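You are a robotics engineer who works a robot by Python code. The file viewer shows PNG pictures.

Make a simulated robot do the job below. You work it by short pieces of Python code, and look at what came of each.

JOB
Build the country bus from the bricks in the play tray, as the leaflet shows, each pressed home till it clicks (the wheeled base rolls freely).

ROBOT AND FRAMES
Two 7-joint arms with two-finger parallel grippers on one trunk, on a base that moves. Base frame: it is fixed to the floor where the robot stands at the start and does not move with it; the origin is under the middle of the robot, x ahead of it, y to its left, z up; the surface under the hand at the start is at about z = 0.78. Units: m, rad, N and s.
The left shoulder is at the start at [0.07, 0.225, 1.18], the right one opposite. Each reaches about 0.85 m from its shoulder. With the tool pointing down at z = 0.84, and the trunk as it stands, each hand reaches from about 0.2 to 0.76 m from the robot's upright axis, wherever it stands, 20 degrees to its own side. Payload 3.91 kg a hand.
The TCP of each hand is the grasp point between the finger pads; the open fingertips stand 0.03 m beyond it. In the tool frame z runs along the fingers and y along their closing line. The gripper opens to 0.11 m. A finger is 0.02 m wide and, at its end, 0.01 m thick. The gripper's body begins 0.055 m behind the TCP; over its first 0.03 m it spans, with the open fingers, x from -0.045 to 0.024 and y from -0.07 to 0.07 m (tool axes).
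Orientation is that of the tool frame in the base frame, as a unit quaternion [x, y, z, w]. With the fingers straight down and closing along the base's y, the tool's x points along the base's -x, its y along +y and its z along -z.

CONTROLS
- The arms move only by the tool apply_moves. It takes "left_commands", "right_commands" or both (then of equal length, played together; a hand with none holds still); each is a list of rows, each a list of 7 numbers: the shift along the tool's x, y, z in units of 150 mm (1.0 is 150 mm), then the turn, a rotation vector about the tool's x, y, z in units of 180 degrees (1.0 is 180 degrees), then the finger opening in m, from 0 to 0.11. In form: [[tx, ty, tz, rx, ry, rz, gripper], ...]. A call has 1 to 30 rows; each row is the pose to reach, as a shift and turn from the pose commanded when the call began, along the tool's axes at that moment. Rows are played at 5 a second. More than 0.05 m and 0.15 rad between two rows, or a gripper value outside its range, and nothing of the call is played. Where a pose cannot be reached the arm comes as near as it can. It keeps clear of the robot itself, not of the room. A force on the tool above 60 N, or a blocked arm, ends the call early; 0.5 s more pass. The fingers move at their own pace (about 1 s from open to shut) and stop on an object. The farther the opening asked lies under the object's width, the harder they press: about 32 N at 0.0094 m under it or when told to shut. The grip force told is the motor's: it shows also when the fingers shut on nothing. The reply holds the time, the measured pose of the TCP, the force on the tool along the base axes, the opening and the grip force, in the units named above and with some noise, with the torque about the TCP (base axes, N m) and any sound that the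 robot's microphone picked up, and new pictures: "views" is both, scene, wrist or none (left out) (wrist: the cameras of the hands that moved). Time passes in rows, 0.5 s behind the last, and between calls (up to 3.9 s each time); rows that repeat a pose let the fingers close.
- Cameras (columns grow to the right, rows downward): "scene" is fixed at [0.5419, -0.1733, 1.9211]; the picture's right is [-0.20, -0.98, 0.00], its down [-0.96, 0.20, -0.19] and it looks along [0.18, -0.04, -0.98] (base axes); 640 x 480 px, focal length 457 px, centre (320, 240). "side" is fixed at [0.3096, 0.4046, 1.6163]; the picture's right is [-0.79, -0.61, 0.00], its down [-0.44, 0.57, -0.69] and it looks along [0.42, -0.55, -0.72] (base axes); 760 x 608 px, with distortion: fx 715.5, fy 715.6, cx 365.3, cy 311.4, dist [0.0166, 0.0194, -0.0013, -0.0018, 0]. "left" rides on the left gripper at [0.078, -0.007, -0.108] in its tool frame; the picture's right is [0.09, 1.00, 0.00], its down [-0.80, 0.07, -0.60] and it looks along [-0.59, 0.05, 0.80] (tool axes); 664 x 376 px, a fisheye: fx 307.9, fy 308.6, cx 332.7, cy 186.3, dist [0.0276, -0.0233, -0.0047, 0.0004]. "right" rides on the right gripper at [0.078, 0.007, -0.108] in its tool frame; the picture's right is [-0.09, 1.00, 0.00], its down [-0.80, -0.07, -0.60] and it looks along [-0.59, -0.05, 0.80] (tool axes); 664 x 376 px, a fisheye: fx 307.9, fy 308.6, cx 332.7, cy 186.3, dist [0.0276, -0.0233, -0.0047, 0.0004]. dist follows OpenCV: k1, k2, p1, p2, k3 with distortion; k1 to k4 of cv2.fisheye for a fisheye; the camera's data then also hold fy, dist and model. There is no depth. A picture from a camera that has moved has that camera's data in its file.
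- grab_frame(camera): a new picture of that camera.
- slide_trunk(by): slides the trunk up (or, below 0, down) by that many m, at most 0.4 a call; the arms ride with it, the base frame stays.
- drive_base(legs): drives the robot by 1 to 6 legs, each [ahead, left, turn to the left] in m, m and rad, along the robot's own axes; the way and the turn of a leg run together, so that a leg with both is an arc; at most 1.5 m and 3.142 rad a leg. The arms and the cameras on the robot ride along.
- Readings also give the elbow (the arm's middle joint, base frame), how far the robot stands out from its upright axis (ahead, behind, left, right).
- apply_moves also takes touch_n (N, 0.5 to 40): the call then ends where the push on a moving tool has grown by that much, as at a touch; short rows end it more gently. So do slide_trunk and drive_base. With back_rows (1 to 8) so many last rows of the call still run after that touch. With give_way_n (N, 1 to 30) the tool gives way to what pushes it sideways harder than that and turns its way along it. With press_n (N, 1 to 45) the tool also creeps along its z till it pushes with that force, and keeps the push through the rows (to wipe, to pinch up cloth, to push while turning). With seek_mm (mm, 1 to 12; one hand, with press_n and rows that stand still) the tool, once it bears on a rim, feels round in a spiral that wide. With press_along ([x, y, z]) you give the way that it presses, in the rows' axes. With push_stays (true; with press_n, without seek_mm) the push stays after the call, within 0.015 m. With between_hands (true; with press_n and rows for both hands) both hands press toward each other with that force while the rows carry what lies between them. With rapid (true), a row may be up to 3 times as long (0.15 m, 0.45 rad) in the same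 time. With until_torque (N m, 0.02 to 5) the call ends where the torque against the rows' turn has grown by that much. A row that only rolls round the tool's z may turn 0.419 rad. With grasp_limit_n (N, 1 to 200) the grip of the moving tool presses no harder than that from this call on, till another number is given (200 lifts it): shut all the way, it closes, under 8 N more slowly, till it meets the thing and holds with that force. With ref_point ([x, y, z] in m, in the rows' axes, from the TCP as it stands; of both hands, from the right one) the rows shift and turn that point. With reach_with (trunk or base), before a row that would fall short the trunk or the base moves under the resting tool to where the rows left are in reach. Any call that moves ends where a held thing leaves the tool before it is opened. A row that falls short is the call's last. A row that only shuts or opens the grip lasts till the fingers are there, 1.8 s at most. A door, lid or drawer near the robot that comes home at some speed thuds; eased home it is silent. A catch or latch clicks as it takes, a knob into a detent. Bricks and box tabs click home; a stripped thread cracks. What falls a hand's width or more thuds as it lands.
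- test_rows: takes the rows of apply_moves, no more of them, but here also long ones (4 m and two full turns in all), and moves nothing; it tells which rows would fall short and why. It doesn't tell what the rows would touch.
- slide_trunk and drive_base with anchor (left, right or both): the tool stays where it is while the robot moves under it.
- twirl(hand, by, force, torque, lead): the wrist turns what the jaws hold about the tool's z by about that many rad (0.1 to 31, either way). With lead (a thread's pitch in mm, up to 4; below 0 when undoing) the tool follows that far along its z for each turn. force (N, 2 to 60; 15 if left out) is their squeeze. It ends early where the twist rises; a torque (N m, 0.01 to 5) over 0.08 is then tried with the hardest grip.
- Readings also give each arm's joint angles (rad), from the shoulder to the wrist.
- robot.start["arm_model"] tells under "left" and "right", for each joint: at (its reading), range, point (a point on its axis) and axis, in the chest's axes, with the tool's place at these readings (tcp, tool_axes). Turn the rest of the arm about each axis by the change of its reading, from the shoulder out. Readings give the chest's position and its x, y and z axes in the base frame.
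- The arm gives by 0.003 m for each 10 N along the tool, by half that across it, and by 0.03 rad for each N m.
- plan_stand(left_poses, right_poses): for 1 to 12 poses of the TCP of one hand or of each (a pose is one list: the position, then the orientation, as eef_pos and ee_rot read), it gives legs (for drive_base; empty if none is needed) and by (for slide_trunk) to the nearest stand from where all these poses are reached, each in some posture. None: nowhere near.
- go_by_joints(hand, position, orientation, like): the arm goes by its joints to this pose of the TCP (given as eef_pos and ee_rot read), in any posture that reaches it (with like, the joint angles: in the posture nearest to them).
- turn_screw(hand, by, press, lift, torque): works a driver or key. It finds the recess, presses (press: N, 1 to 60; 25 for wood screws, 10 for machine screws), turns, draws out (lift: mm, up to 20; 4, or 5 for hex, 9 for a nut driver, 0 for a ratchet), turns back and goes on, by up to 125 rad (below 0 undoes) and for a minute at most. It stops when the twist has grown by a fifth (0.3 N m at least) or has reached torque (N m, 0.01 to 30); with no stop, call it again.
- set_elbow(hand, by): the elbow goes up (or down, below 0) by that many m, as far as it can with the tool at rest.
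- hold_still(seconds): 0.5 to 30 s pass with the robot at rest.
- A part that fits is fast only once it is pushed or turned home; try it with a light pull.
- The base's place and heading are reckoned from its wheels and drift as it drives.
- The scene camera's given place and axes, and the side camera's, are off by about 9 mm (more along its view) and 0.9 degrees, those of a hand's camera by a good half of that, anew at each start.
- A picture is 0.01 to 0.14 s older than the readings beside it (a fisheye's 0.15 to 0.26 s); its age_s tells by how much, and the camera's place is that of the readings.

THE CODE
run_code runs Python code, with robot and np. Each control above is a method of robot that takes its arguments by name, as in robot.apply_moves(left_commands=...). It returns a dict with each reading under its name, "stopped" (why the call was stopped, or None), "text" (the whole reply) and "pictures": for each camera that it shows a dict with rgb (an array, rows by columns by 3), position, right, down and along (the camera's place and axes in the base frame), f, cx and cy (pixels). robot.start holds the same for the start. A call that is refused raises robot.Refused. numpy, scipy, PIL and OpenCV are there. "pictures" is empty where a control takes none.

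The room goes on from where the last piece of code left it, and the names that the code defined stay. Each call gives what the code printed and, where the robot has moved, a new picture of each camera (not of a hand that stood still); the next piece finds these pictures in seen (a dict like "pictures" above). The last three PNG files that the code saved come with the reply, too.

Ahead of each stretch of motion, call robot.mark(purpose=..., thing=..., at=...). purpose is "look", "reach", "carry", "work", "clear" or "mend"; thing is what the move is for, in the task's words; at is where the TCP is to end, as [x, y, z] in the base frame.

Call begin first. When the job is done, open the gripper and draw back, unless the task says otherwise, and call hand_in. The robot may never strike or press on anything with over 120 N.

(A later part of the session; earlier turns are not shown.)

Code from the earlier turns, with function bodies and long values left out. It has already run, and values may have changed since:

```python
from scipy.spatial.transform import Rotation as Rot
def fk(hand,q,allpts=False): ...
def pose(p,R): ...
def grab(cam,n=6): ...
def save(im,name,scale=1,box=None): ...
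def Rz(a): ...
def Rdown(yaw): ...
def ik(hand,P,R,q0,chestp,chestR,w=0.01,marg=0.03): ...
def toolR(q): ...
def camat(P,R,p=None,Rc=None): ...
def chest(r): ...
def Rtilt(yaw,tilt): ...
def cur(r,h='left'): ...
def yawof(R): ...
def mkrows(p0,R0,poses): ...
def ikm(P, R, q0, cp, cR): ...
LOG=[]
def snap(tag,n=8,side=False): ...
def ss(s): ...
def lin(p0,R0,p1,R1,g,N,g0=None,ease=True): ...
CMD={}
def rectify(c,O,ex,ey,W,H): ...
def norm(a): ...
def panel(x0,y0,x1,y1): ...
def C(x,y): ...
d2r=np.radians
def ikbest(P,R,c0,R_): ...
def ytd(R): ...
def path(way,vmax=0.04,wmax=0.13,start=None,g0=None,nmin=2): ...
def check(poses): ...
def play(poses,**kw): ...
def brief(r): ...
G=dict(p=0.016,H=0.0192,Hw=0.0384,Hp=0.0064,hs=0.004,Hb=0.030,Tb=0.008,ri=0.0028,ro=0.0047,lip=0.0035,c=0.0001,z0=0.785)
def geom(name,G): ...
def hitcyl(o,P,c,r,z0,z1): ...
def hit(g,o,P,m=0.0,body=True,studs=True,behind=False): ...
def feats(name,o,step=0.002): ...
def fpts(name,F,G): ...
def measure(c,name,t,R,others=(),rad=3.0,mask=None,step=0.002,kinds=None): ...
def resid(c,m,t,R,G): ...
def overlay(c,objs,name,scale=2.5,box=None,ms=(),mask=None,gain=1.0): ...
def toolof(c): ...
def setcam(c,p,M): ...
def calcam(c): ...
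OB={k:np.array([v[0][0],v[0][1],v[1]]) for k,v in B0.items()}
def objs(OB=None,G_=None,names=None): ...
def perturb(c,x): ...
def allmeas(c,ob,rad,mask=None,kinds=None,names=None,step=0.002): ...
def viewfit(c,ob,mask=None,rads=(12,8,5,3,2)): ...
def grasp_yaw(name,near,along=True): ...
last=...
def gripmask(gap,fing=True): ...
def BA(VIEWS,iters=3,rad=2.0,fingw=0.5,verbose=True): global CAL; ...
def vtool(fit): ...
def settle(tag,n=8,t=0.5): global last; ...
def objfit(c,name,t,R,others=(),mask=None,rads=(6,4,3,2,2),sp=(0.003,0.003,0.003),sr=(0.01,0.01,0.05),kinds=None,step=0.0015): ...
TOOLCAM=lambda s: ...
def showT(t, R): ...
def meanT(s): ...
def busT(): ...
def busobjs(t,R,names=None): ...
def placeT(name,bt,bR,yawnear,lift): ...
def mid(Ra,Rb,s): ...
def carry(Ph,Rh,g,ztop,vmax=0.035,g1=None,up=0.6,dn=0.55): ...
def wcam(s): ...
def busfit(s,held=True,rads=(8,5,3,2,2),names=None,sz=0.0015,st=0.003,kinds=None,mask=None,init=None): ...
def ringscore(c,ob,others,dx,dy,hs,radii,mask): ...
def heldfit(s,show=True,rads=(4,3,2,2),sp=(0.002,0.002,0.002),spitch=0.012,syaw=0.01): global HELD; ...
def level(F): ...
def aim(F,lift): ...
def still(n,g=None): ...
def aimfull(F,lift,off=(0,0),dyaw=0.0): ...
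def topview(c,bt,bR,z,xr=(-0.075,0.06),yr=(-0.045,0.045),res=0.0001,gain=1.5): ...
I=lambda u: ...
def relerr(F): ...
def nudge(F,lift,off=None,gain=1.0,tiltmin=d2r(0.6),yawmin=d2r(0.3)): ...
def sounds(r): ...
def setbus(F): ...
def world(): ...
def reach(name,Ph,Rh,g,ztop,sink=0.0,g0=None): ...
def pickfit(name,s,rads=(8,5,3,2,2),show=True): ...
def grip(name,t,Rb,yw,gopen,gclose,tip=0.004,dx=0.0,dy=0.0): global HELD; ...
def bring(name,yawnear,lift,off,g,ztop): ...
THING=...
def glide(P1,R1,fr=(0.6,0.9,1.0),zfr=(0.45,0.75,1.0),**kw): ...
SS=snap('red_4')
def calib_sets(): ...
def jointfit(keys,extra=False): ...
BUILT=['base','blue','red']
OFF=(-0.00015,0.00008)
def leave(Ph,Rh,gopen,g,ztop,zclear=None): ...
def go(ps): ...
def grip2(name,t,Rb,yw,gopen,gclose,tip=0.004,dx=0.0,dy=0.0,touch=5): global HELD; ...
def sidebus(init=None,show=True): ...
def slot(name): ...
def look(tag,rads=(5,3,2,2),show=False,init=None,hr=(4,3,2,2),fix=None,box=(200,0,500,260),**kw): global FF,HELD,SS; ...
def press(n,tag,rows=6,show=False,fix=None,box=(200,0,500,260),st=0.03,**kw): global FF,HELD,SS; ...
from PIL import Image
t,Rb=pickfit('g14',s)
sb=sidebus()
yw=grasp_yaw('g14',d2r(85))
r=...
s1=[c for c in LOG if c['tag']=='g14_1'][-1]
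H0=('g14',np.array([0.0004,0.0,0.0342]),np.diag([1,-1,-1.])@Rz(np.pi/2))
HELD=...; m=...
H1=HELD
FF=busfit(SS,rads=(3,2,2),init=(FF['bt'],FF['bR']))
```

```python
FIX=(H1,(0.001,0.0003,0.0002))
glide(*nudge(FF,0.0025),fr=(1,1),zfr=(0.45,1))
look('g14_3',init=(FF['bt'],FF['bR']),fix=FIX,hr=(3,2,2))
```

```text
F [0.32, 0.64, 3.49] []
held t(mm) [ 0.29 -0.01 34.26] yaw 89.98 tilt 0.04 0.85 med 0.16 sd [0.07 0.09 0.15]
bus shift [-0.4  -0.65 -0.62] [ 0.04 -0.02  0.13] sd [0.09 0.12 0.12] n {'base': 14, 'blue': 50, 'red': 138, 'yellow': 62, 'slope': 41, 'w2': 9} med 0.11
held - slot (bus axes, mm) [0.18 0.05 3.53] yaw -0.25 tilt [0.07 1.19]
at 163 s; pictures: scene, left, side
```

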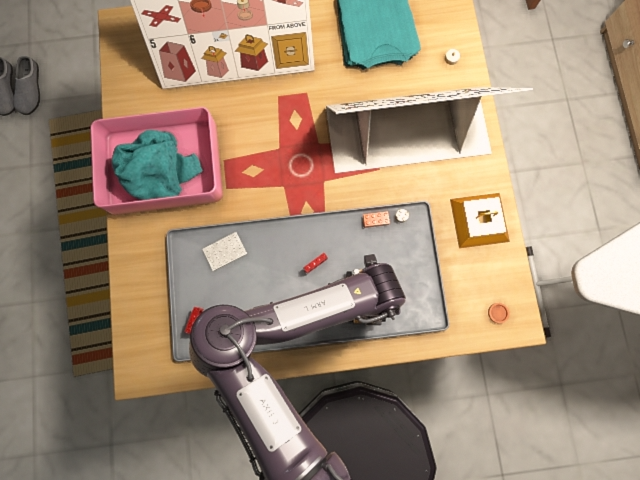

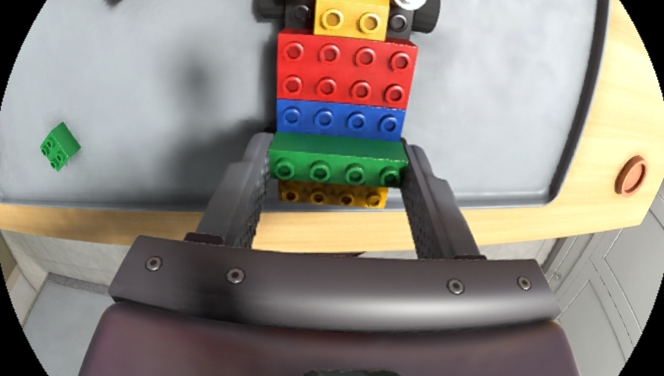

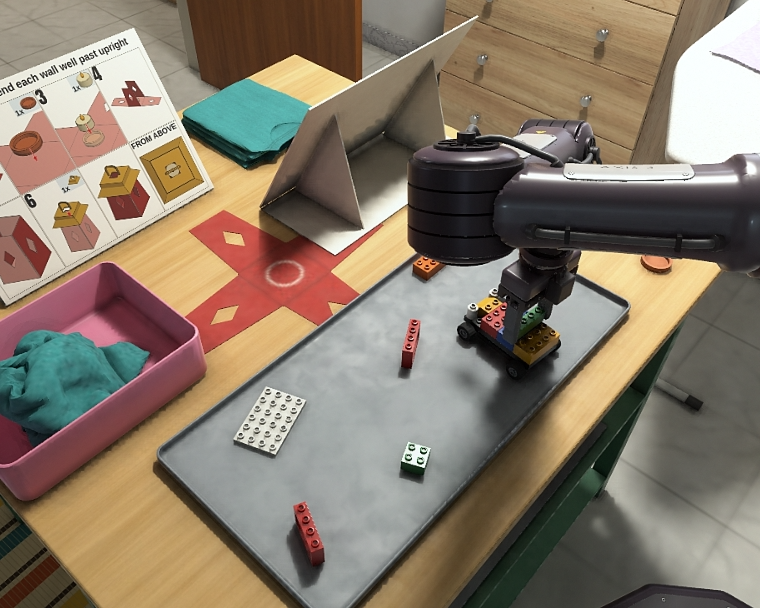

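```python
Pg=placeT('g14',FF['bt'],FF['bR'],d2r(-11),0)[0]
robot.mark(purpose="work",thing=THING['g14'],at=[float(x) for x in Pg])
r=press(21,'g14_4',6,fix=FIX)
```

```text
t 164.6 p [ 0.5583 -0.2902  0.8686] yaw -11.14 tilt [ 0.39  0.42 -0.  ] F [0.3, 3.0, 21.2] T [0.31, -0.07, 0.04] gap 0.063 grip 31.7 q [0.609, 1.428, -1.045, 1.915, -1.203, -0.262, -0.351] stopped None {'heard': 'click'}
['heard: click'] [0.51, 2.47, 15.44]
held t(mm) [ 0.24 -0.01 34.24] yaw 89.97 tilt 0.04 0.98 med 0.16 sd [0.07 0.09 0.15]
bus shift [ 0.61  0.89 -0.01] [0.09 0.02 0.03] sd [0.12 0.21 0.12] n {'base': 14, 'blue': 49, 'red': 138, 'yellow': 63, 'slope': 42, 'w2': 11} med 0.13
held - slot (bus axes, mm) [0.13 0.04 0.23] yaw -0.29 tilt [-0.17  0.95]
at 165 s; pictures: scene, left, side
```

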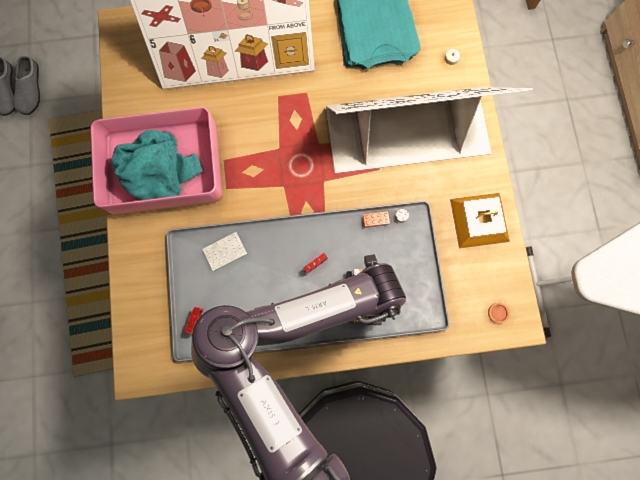

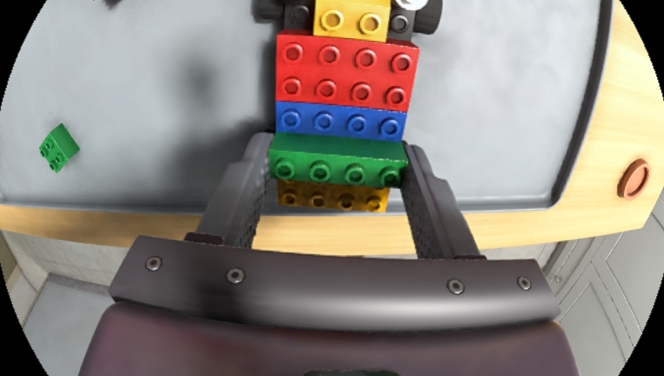

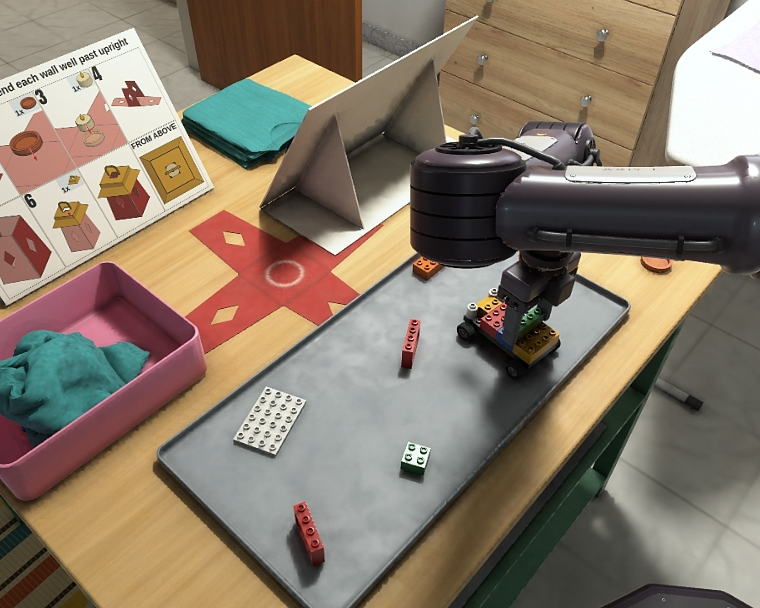

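```python
BUILT.append('g14'); setbus(FF)
yw=grasp_yaw('win1',d2r(10)); print(np.degrees(yw))
Ph=np.r_[OB['win1'][:2],0.872]; Rh=Rdown(yw)
robot.mark(purpose="reach",thing=THING['win1'],at=[float(Ph[0]),float(Ph[1]),0.82])
ps=leave(Ph,Rh,0.076,0.076,0.903,zclear=0.895)
for p,R,g in ps: print(p.round(4),round(np.degrees(yawof(R)),1),round(g,4))
r=go(ps)
s=settle('win1_hover'); t,Rb=pickfit('win1',s)
sb=sidebus()
```

```text
24.733055040381476
[ 0.5569 -0.2888  0.8674] -11.1 0.05
[ 0.5569 -0.2888  0.8674] -11.1 0.076
[ 0.5569 -0.2888  0.8868] -11.1 0.076
[ 0.564  -0.2832  0.8992] -9.2 0.076
[ 0.5912 -0.2622  0.9029] -1.8 0.076
[ 0.6114 -0.2464  0.903 ] 4.4 0.076
[ 0.63   -0.2321  0.903 ] 10.5 0.076
[ 0.649  -0.2173  0.903 ] 16.3 0.076
[ 0.6719 -0.1995  0.8963] 22.0 0.076
[ 0.6853 -0.1892  0.8832] 24.5 0.076
[ 0.6879 -0.1872  0.873 ] 24.7 0.076
[ 0.6879 -0.1872  0.872 ] 24.7 0.076
t 167.6 p [ 0.6899 -0.1881  0.8709] yaw 24.71 tilt [-0.29 -0.3  -0.  ] F [0.2, 0.5, 0.7] T [-0.03, -0.01, 0.01] gap 0.0763 grip 0.1 q [0.538, 1.611, -1.068, 1.573, -1.033, 0.037, -0.147] stopped None {}
[]
win1 moved [-0.6  -3.51 -1.  ] yaw -0.07 med 0.13 n 203
side: bus at [ 0.5844 -0.2932  0.7853] -10.91
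at 168 s; pictures: scene, left, side, a.png, b.png
```

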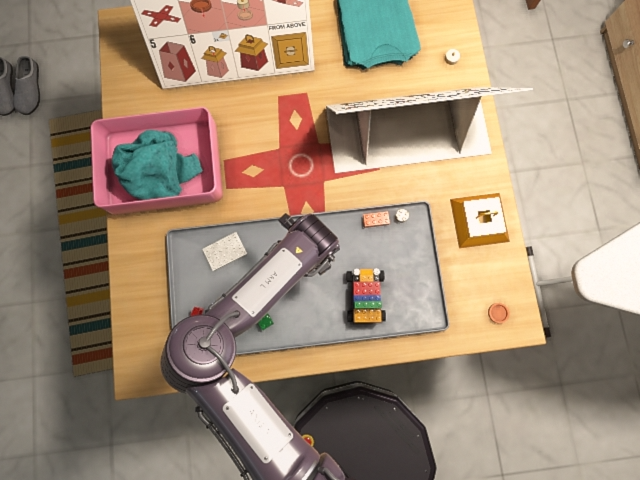

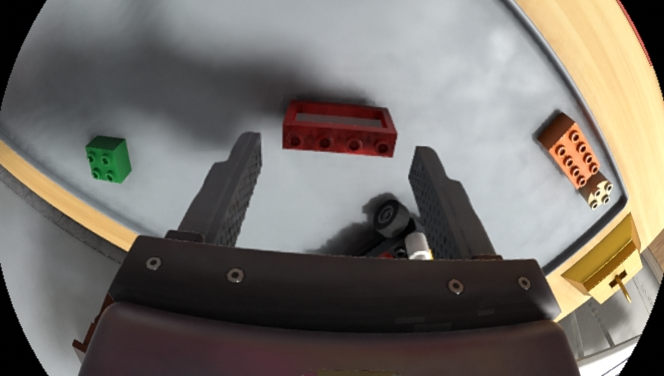

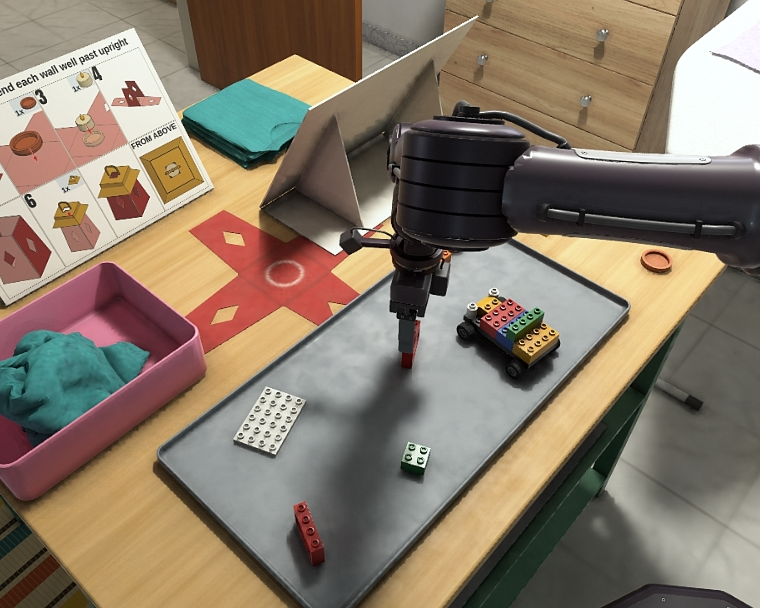

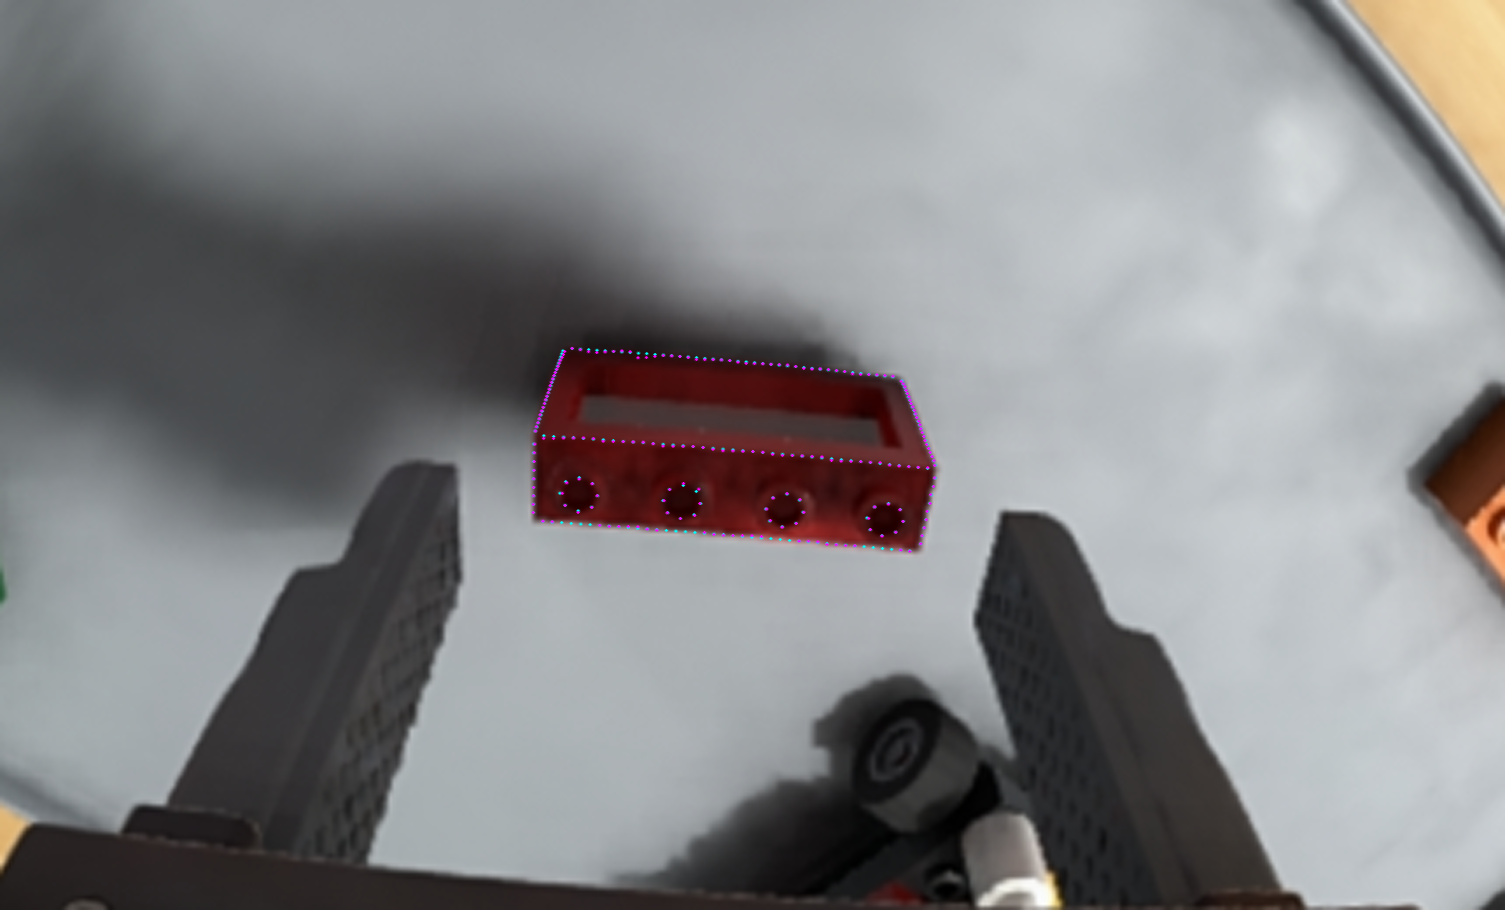

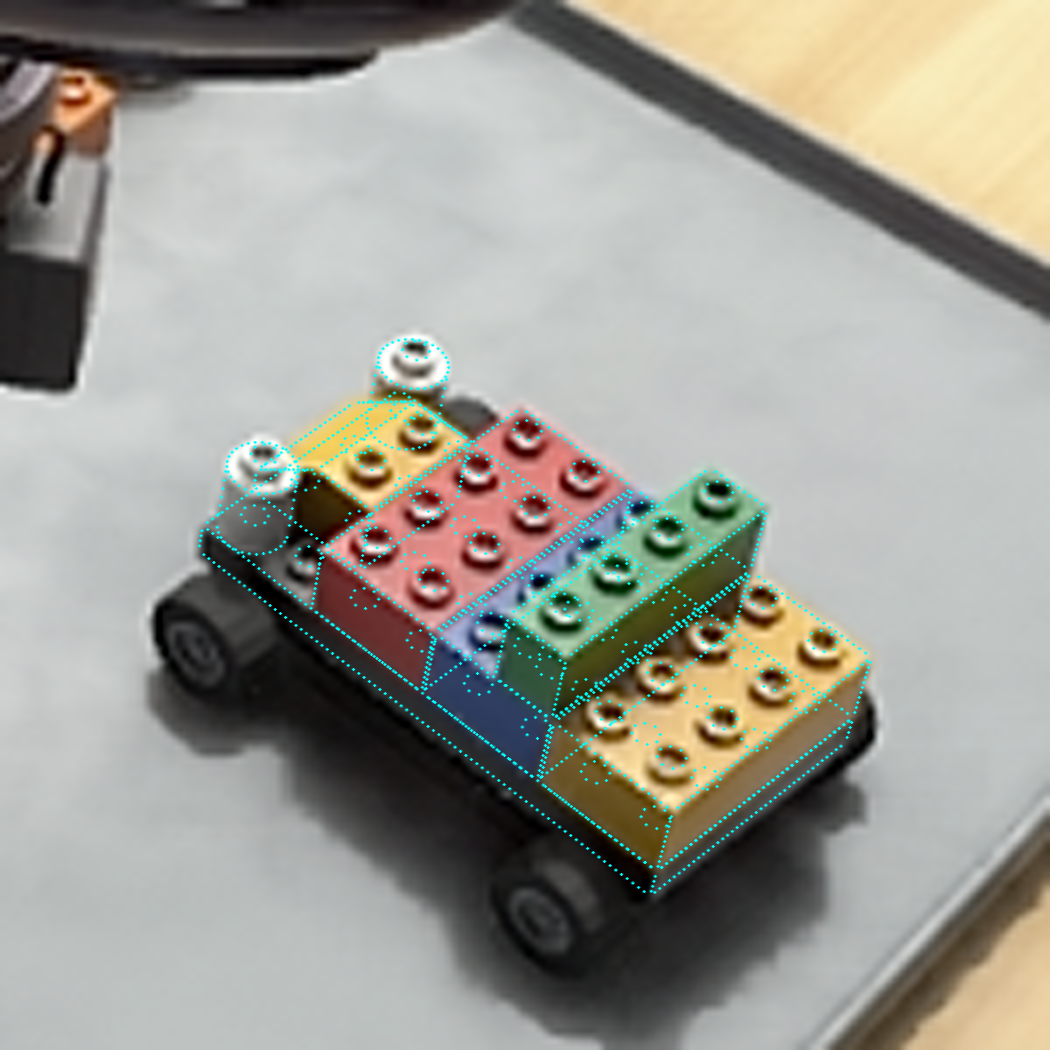

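```python
OB['base']=np.r_[sb[0][:2]+[-0.0022,-0.0012],yawof(sb[1])]
yw=grasp_yaw('win1',d2r(24))
t=np.r_[t[:2],G['z0']-0.0005]
r=grip('win1',t,Rb,yw,0.076,0.05,tip=0.004,dx=0.006)
print(HELD[1], cur(r)[0])
if r['left_finger_gap']>0.058:
    r=bring('win1',d2r(-11),0.015,(0,0),0.05,0.91)
    H0=HELD
    look('win1_1',rads=(7,5,3,2,2),show=True,fix=(H0,(0.002,0.0003,0.0006)),box=(200,20,480,290))
```

```text
t 170.3 p [ 0.6922 -0.1899  0.8187] yaw 24.71 tilt [ 0.34  0.07 -0.  ] F [-0.4, -0.1, 0.0] T [-0.02, -0.02, -0.01] gap 0.0633 grip 32.0 q [0.494, 1.485, -1.096, 1.436, -0.969, 0.0, -0.201] stopped None {}
[]
[-0.006 -0.     0.034] [ 0.6922 -0.1899  0.8187]
t 172.5 p [ 0.5338 -0.2851  0.8862] yaw -11.02 tilt [ 0.2  -0.36  0.  ] F [-0.4, 0.0, 0.7] T [0.01, 0.01, 0.05] gap 0.0633 grip 32.3 q [0.543, 1.477, -0.967, 2.042, -1.227, -0.257, -0.26] stopped None {}
[]
F [0.07, -0.41, 0.41] []
held t(mm) [-5.42  0.02 34.52] yaw 89.96 tilt 0.11 -0.19 med 0.2 sd [0.07 0.1  0.17]
bus shift [ 0.21 -0.42 -0.22] [ 0.16  0.07 -0.16] sd [0.17 0.12 0.14] n {'blue': 50, 'red': 60, 'yellow': 32, 'g14': 148} med 0.12
held - slot (bus axes, mm) [-0.72  0.18 16.31] yaw 0.12 tilt [0.13 0.12]
at 173 s; pictures: scene, left, side, a.png
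```

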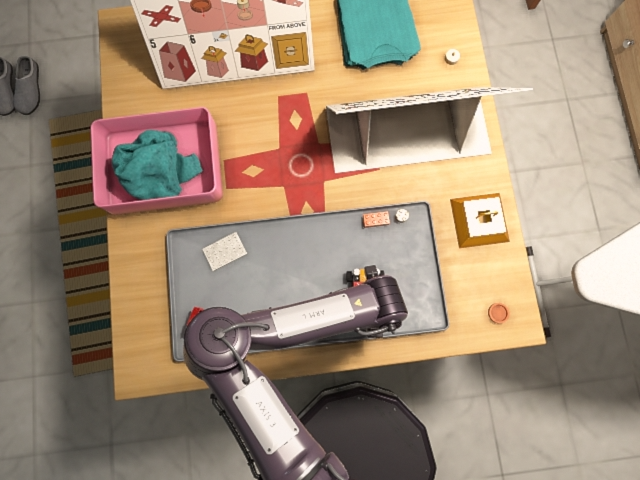

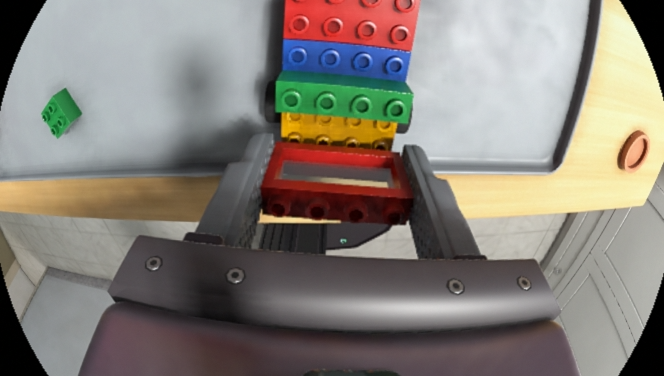

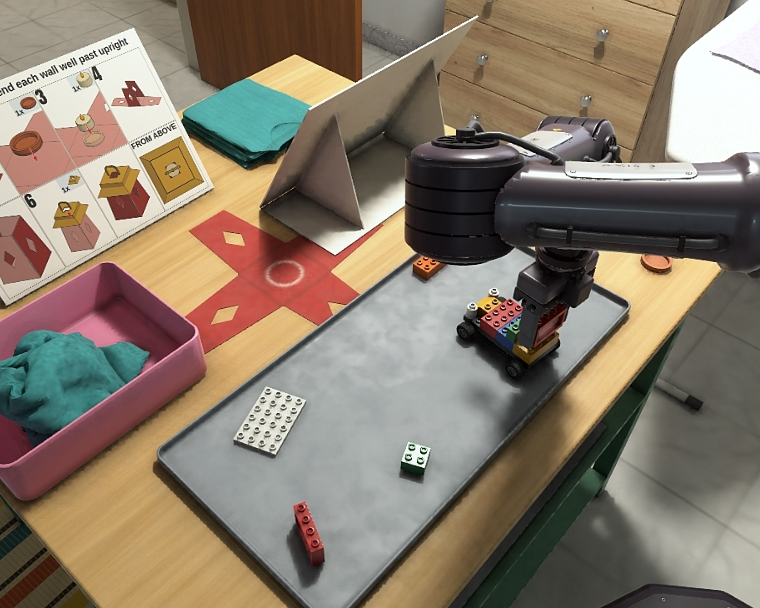

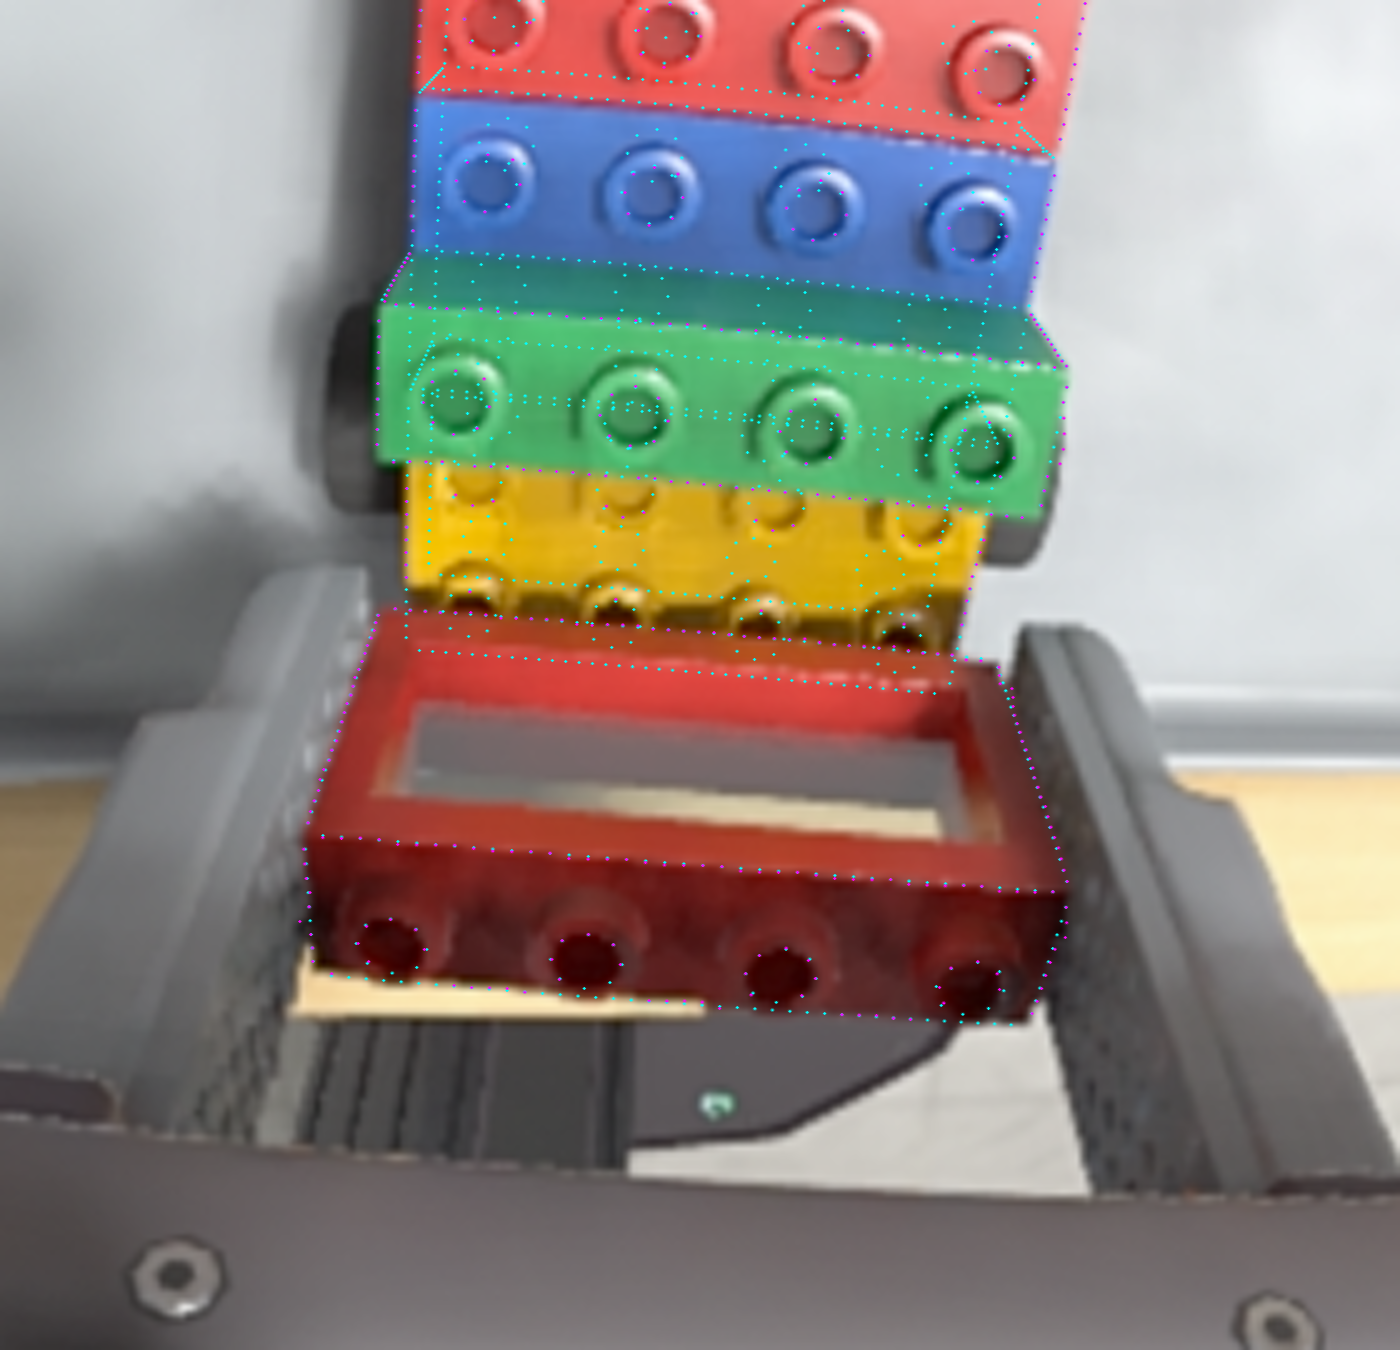

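```python
FIX=(HELD,(0.001,0.0003,0.0002))
glide(*nudge(FF,0.0072))
look('win1_2',init=(FF['bt'],FF['bR']),fix=FIX,hr=(3,2,2))
```

```text
F [-0.13, -0.05, 0.48] []
held t(mm) [-4.08  0.07 34.66] yaw 89.89 tilt 0.10 -2.40 med 0.33 sd [0.08 0.11 0.14]
bus shift [-0.46  0.11  0.09] [0.08 0.05 0.01] sd [0.17 0.12 0.13] n {'blue': 50, 'red': 66, 'yellow': 16, 'g14': 142} med 0.14
held - slot (bus axes, mm) [ 1.8  -0.54  6.28] yaw 0.09 tilt [ 0.18 -2.18]
at 175 s; pictures: scene, left, side
```

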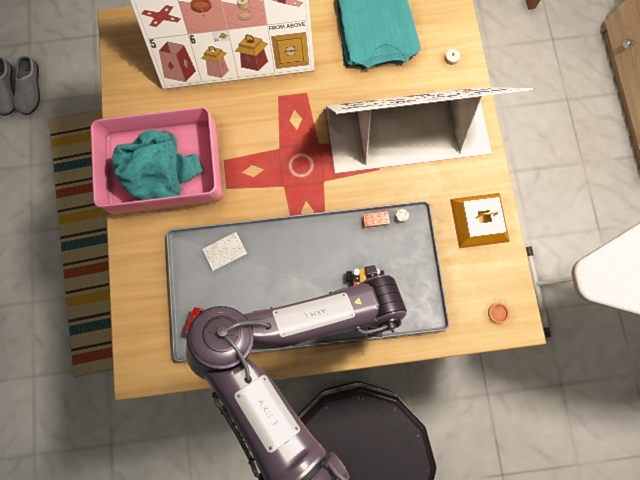

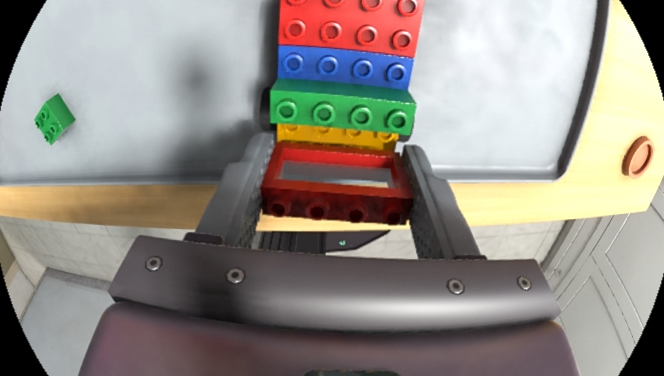

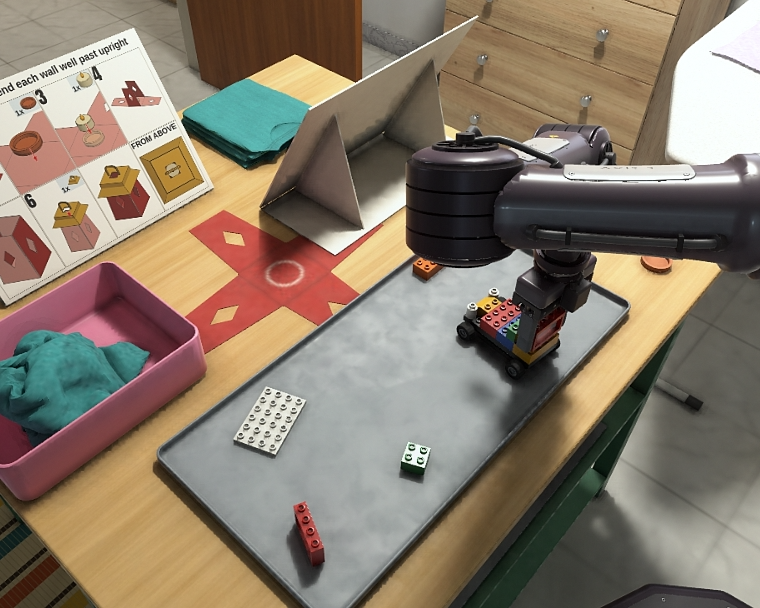

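```python
HELD=FIX[0]
FF=busfit(SS,rads=(3,2,2),init=(FF['bt'],FF['bR']))
s1=[c for c in LOG if c['tag']=='win1_1'][-1]
A=overlay(TOOLCAM(s1),[HELD],None,7,(245,115,435,240),gain=1.5); B=overlay(TOOLCAM(SS),[HELD],None,7,(245,115,435,240),gain=1.5)
Image.fromarray(np.vstack([A,B])).save('a.png')
```

```text
bus shift [-0.04  0.04  0.  ] [ 0.05  0.04 -0.02] sd [0.17 0.12 0.13] n {'blue': 50, 'red': 66, 'yellow': 18, 'g14': 142} med 0.14
held - slot (bus axes, mm) [ 0.46 -0.51  6.38] yaw 0.17 tilt [ 0.24 -0.01]
at 175 s; pictures: a.png
```

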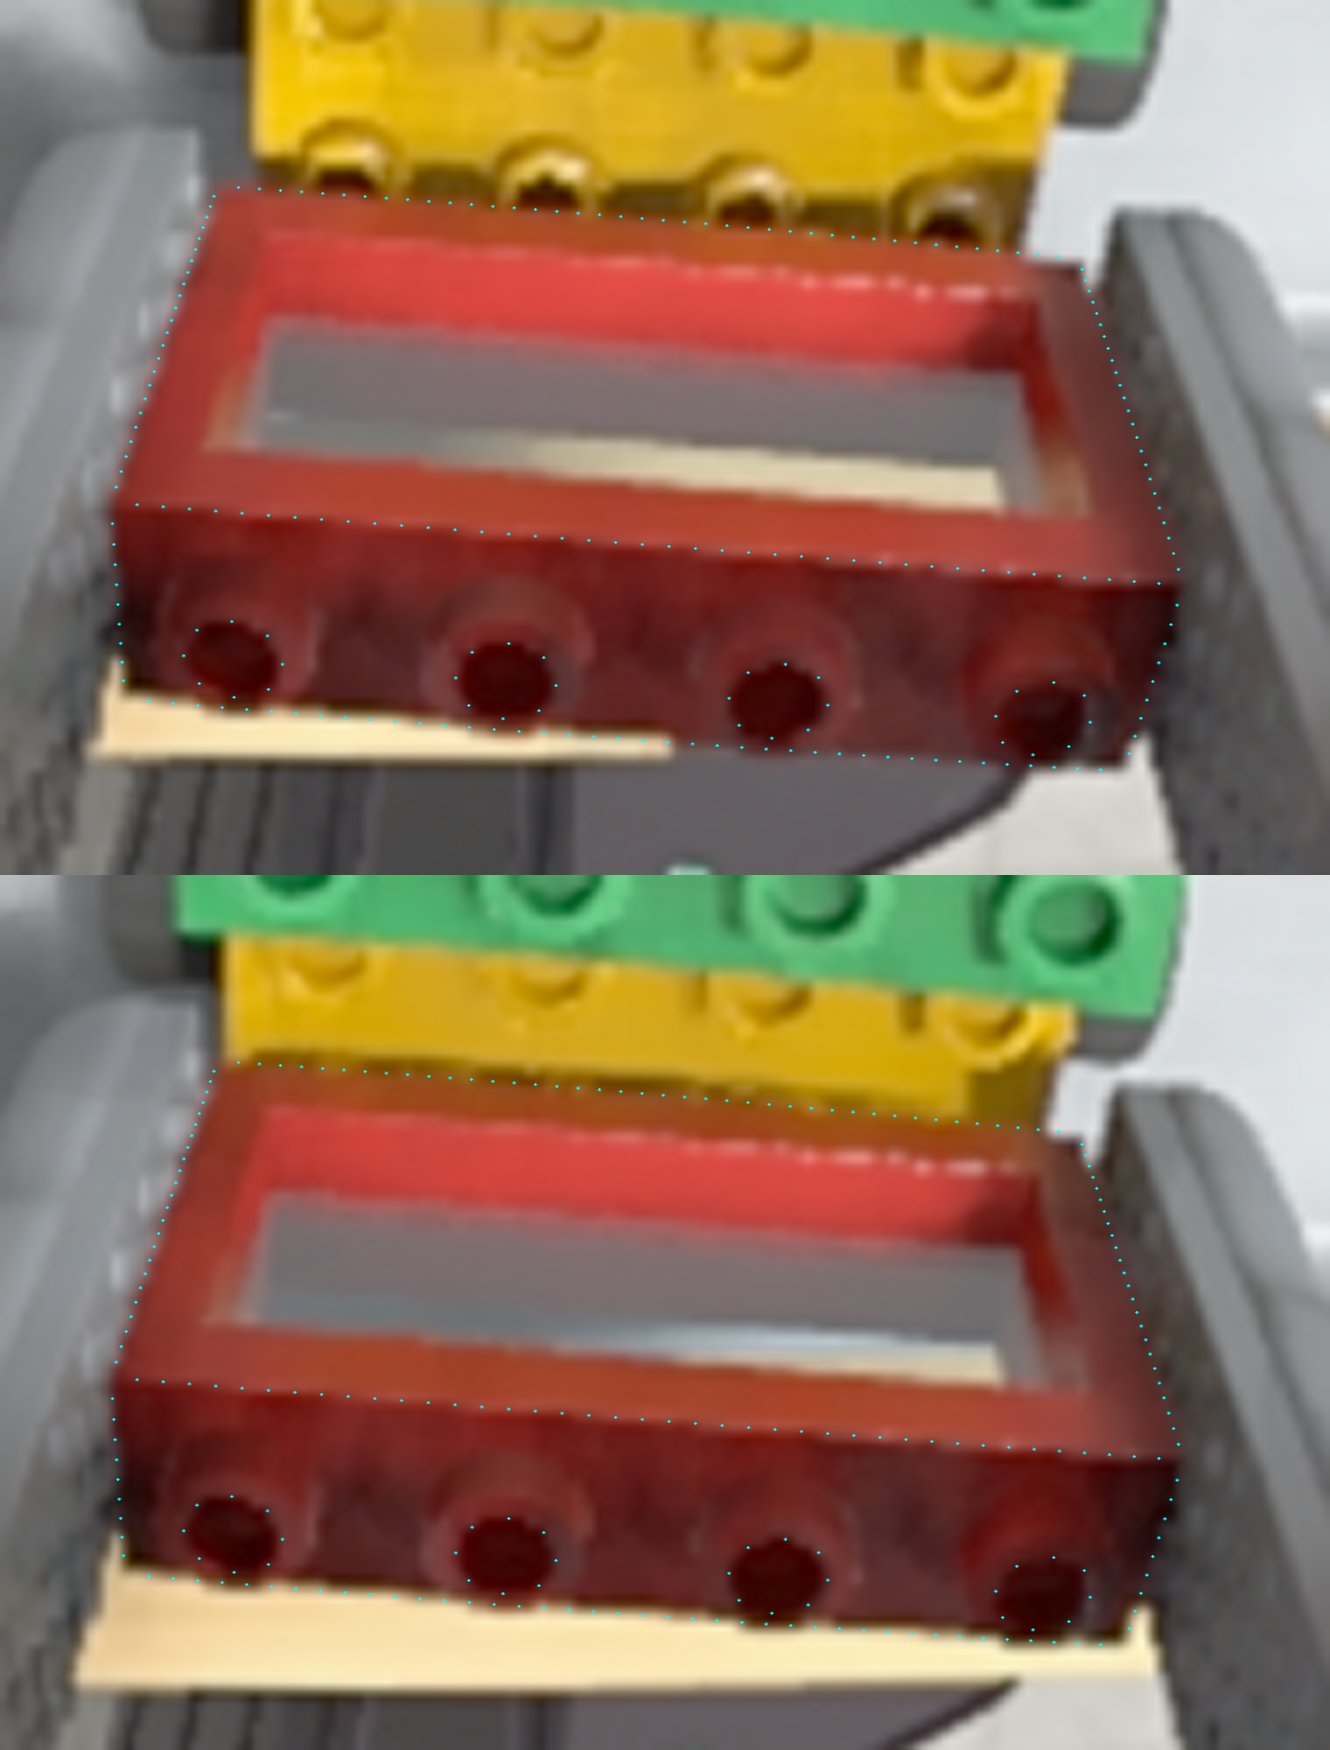

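```python
def look2(tag,rads=(5,3,2,2),hold=True,**kw):
    global FF,SS
    SS=settle(tag) if hold else snap(tag); print('F',last.get('left_mean force'),sounds(last))
    FF=busfit(SS,rads=rads,init=(FF['bt'],FF['bR']),**kw); setbus(FF); return FF
glide(*nudge(FF,0.0025,off=(0.0,0.00005)),fr=(1,1),zfr=(0.2,1))
look2('win1_3',st=0.02)
```

```text
F [0.42, 0.85, 0.93] []
bus shift [ 0.54 -0.22  0.28] [ 0.02  0.11 -0.03] sd [0.33 0.21 0.13] n {'blue': 50, 'red': 64, 'yellow': 14, 'g14': 142} med 0.13
held - slot (bus axes, mm) [-0.27 -0.02  2.46] yaw 0.1 tilt [ 0.15 -0.07]
at 176 s; pictures: scene, left, side
```

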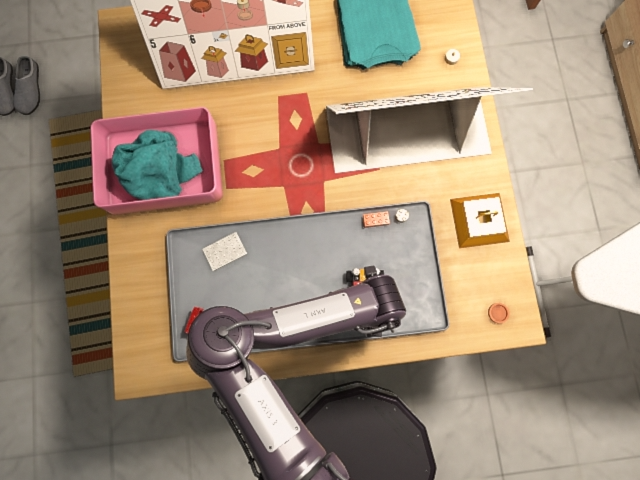

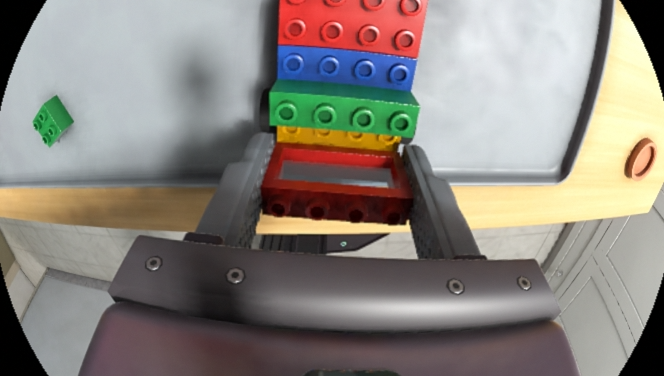

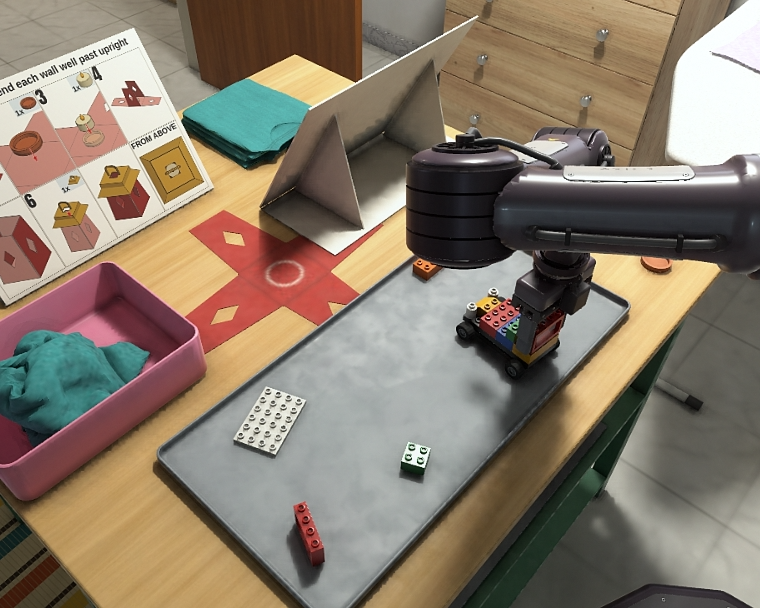

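```python
def stroke(N,h,endN=2.5,holdrows=2):
    """bounded press: travel h plus the arm's give for N newtons, then ease off"""
    P,R=FF['P'],FF['R']; CMD['left']=(P,R); g=CMD['g']
    def at(n,hh): 
        k=n/44; return (P+np.array([-0.002*k,0.003*k,-0.0155*k-hh]),R@Rot.from_rotvec([0,-d2r(0.75)*k,0]).as_matrix(),g)
    return [at(N*0.3,h*0.6),at(N*0.7,h)]+[at(N,h)]*(1+holdrows)+[at(N*0.45,h),at(endN,h)]
Pg=placeT('win1',FF['bt'],FF['bR'],d2r(-11),0)[0]
robot.mark(purpose="work",thing=THING['win1'],at=[float(x) for x in Pg])
r=play(stroke(20,0.0024)); brief(r); print(sounds(r))
last=r
look2('win1_4',rads=(7,5,3,2,2),hold=False,st=0.05)
sb=sidebus()
```

```text
t 177.6 p [ 0.5336 -0.2847  0.8702] yaw -10.91 tilt [ 0.2  -0.36  0.  ] F [0.3, -0.3, 2.7] T [-0.02, 0.04, 0.01] gap 0.0633 grip 31.8 q [0.517, 1.452, -0.984, 2.004, -1.187, -0.279, -0.29] stopped None {}
[]
F None []
bus shift [6.3  0.73 6.29] [-0.14 -6.98  0.13] sd [0.34 0.22 0.14] n {'blue': 50, 'red': 71, 'g14': 124} med 0.13
held - slot (bus axes, mm) [-0.49  0.01  0.85] yaw 0.02 tilt [0.16 6.86]
side: bus at [ 0.5881 -0.2982  0.7853] -16.26
at 178 s; pictures: scene, side, b.png
```

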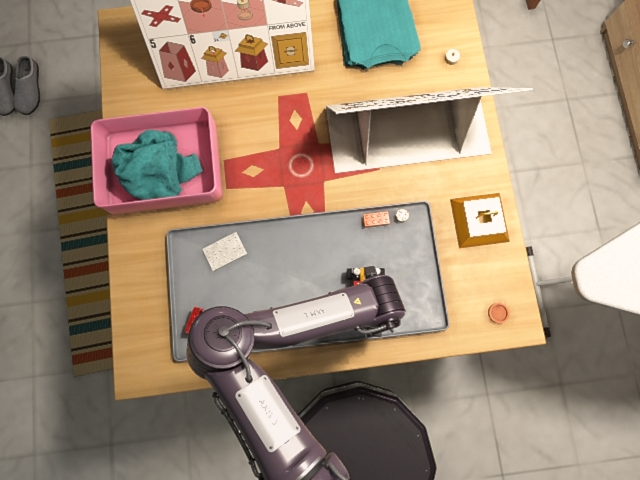

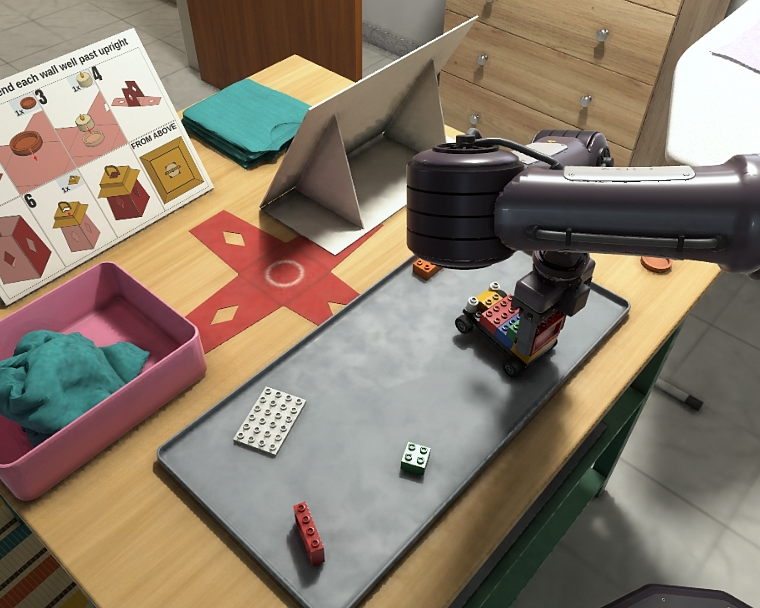

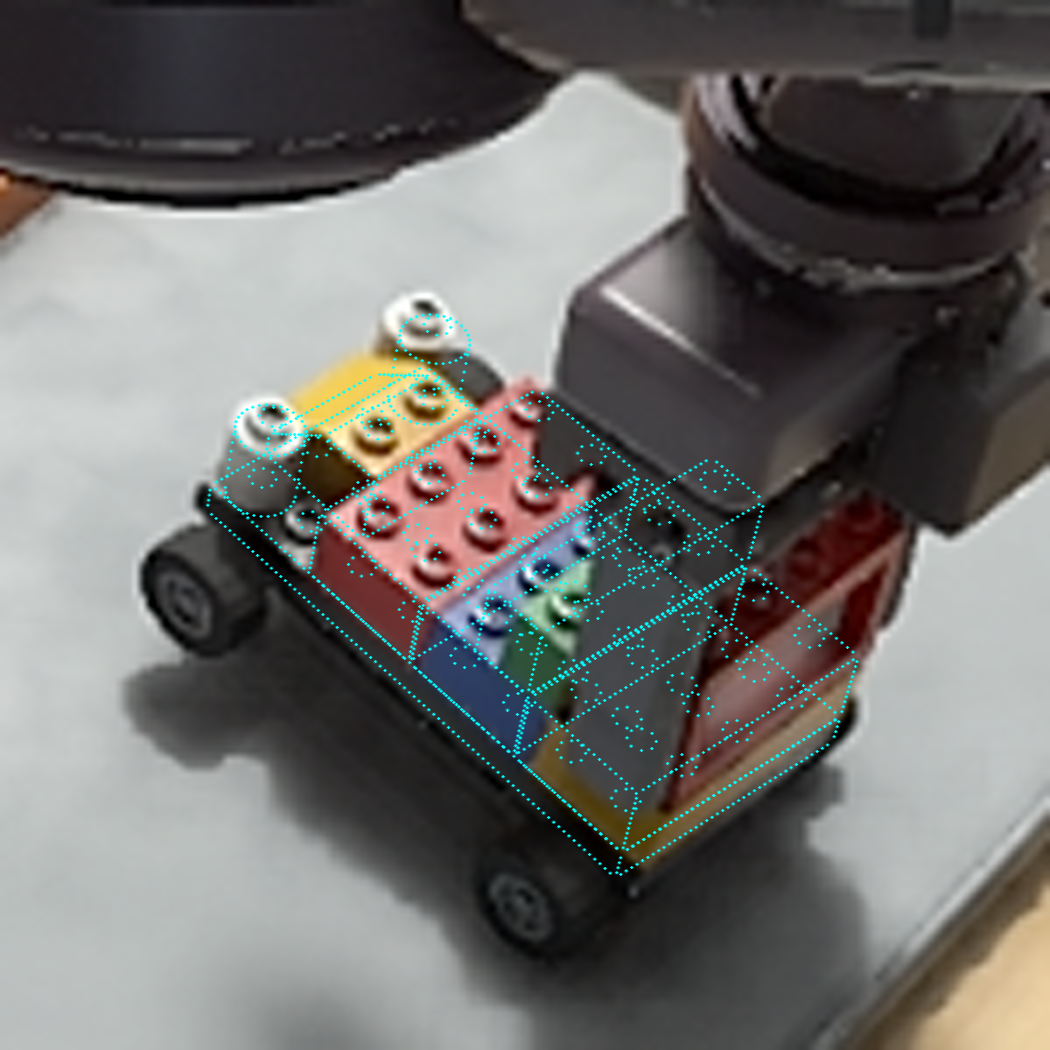

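```python
print(r['text'][:1200])
s2=[c for c in LOG if c['tag']=='win1_3'][-1]
A=overlay(TOOLCAM(s2),[HELD],None,6,(235,70,445,240),gain=1.5); B=overlay(TOOLCAM(SS),[HELD],None,6,(235,70,445,240),gain=1.5)
Image.fromarray(np.vstack([A,B])).save('a.png')
c1,_=grab('side',6); save(255*(c1['rgb']/255)**(1/1.4),'b.png',9,(445,270,590,390))
print(FF['bt'], Rot.from_matrix(FF['bR']).as_euler('ZYX',degrees=True), FF['bt']+FF['bR']@[-0.0495,0,0.014])
```

```text
time: 177.6
left_eef_pos: [0.5336, -0.2847, 0.8702]
left_ee_rot: [0.995, -0.095, -0.003, -0.002]
left_ft_force: [0.3, -0.3, 2.7]
left_torque: [-0.02, 0.04, 0.01]
left_finger_gap: 0.0633
left_gripper_force: 31.8
left_joint angles: [0.517, 1.452, -0.984, 2.004, -1.187, -0.279, -0.29]
left_elbow: [0.5392, -0.0148, 1.2397]
right_eef_pos: [-0.0287, -0.712, 1.1893]
right_ee_rot: [0.484, 0.875, 0.0, 0.0]
right_ft_force: [0.0, 0.8, -0.2]
right_torque: [-0.06, -0.04, -0.02]
right_finger_gap: 0.11
right_gripper_force: 0.0
right_joint angles: [-0.195, 2.222, 0.466, 2.059, -1.414, 0.654, 2.334]
right_elbow: [-0.2809, -0.5538, 1.4639]
left joints allow a turn about the tool's z of: [2.618, -3.316]
trunk travel left (down, up): [-0.775, 0.165]
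robot x, y, heading: [0.0382, -0.2053, -1.013]
stands out: [0.445, 0.265, 0.59, 0.539]
chest position: [0.0427, -0.2072, 1.2803]
chest axes: [[0.5311, -0.8473, -0.0026], [0.8473, 0.5311, -0.0001], [0.0014, -0.0021, 1.0]]
[ 0.5887 -0.2955  0.7917] [-11.0031  -6.6932   0.1712] [ 0.5388 -0.2858  0.7999]
at 178 s; pictures: b.png
```

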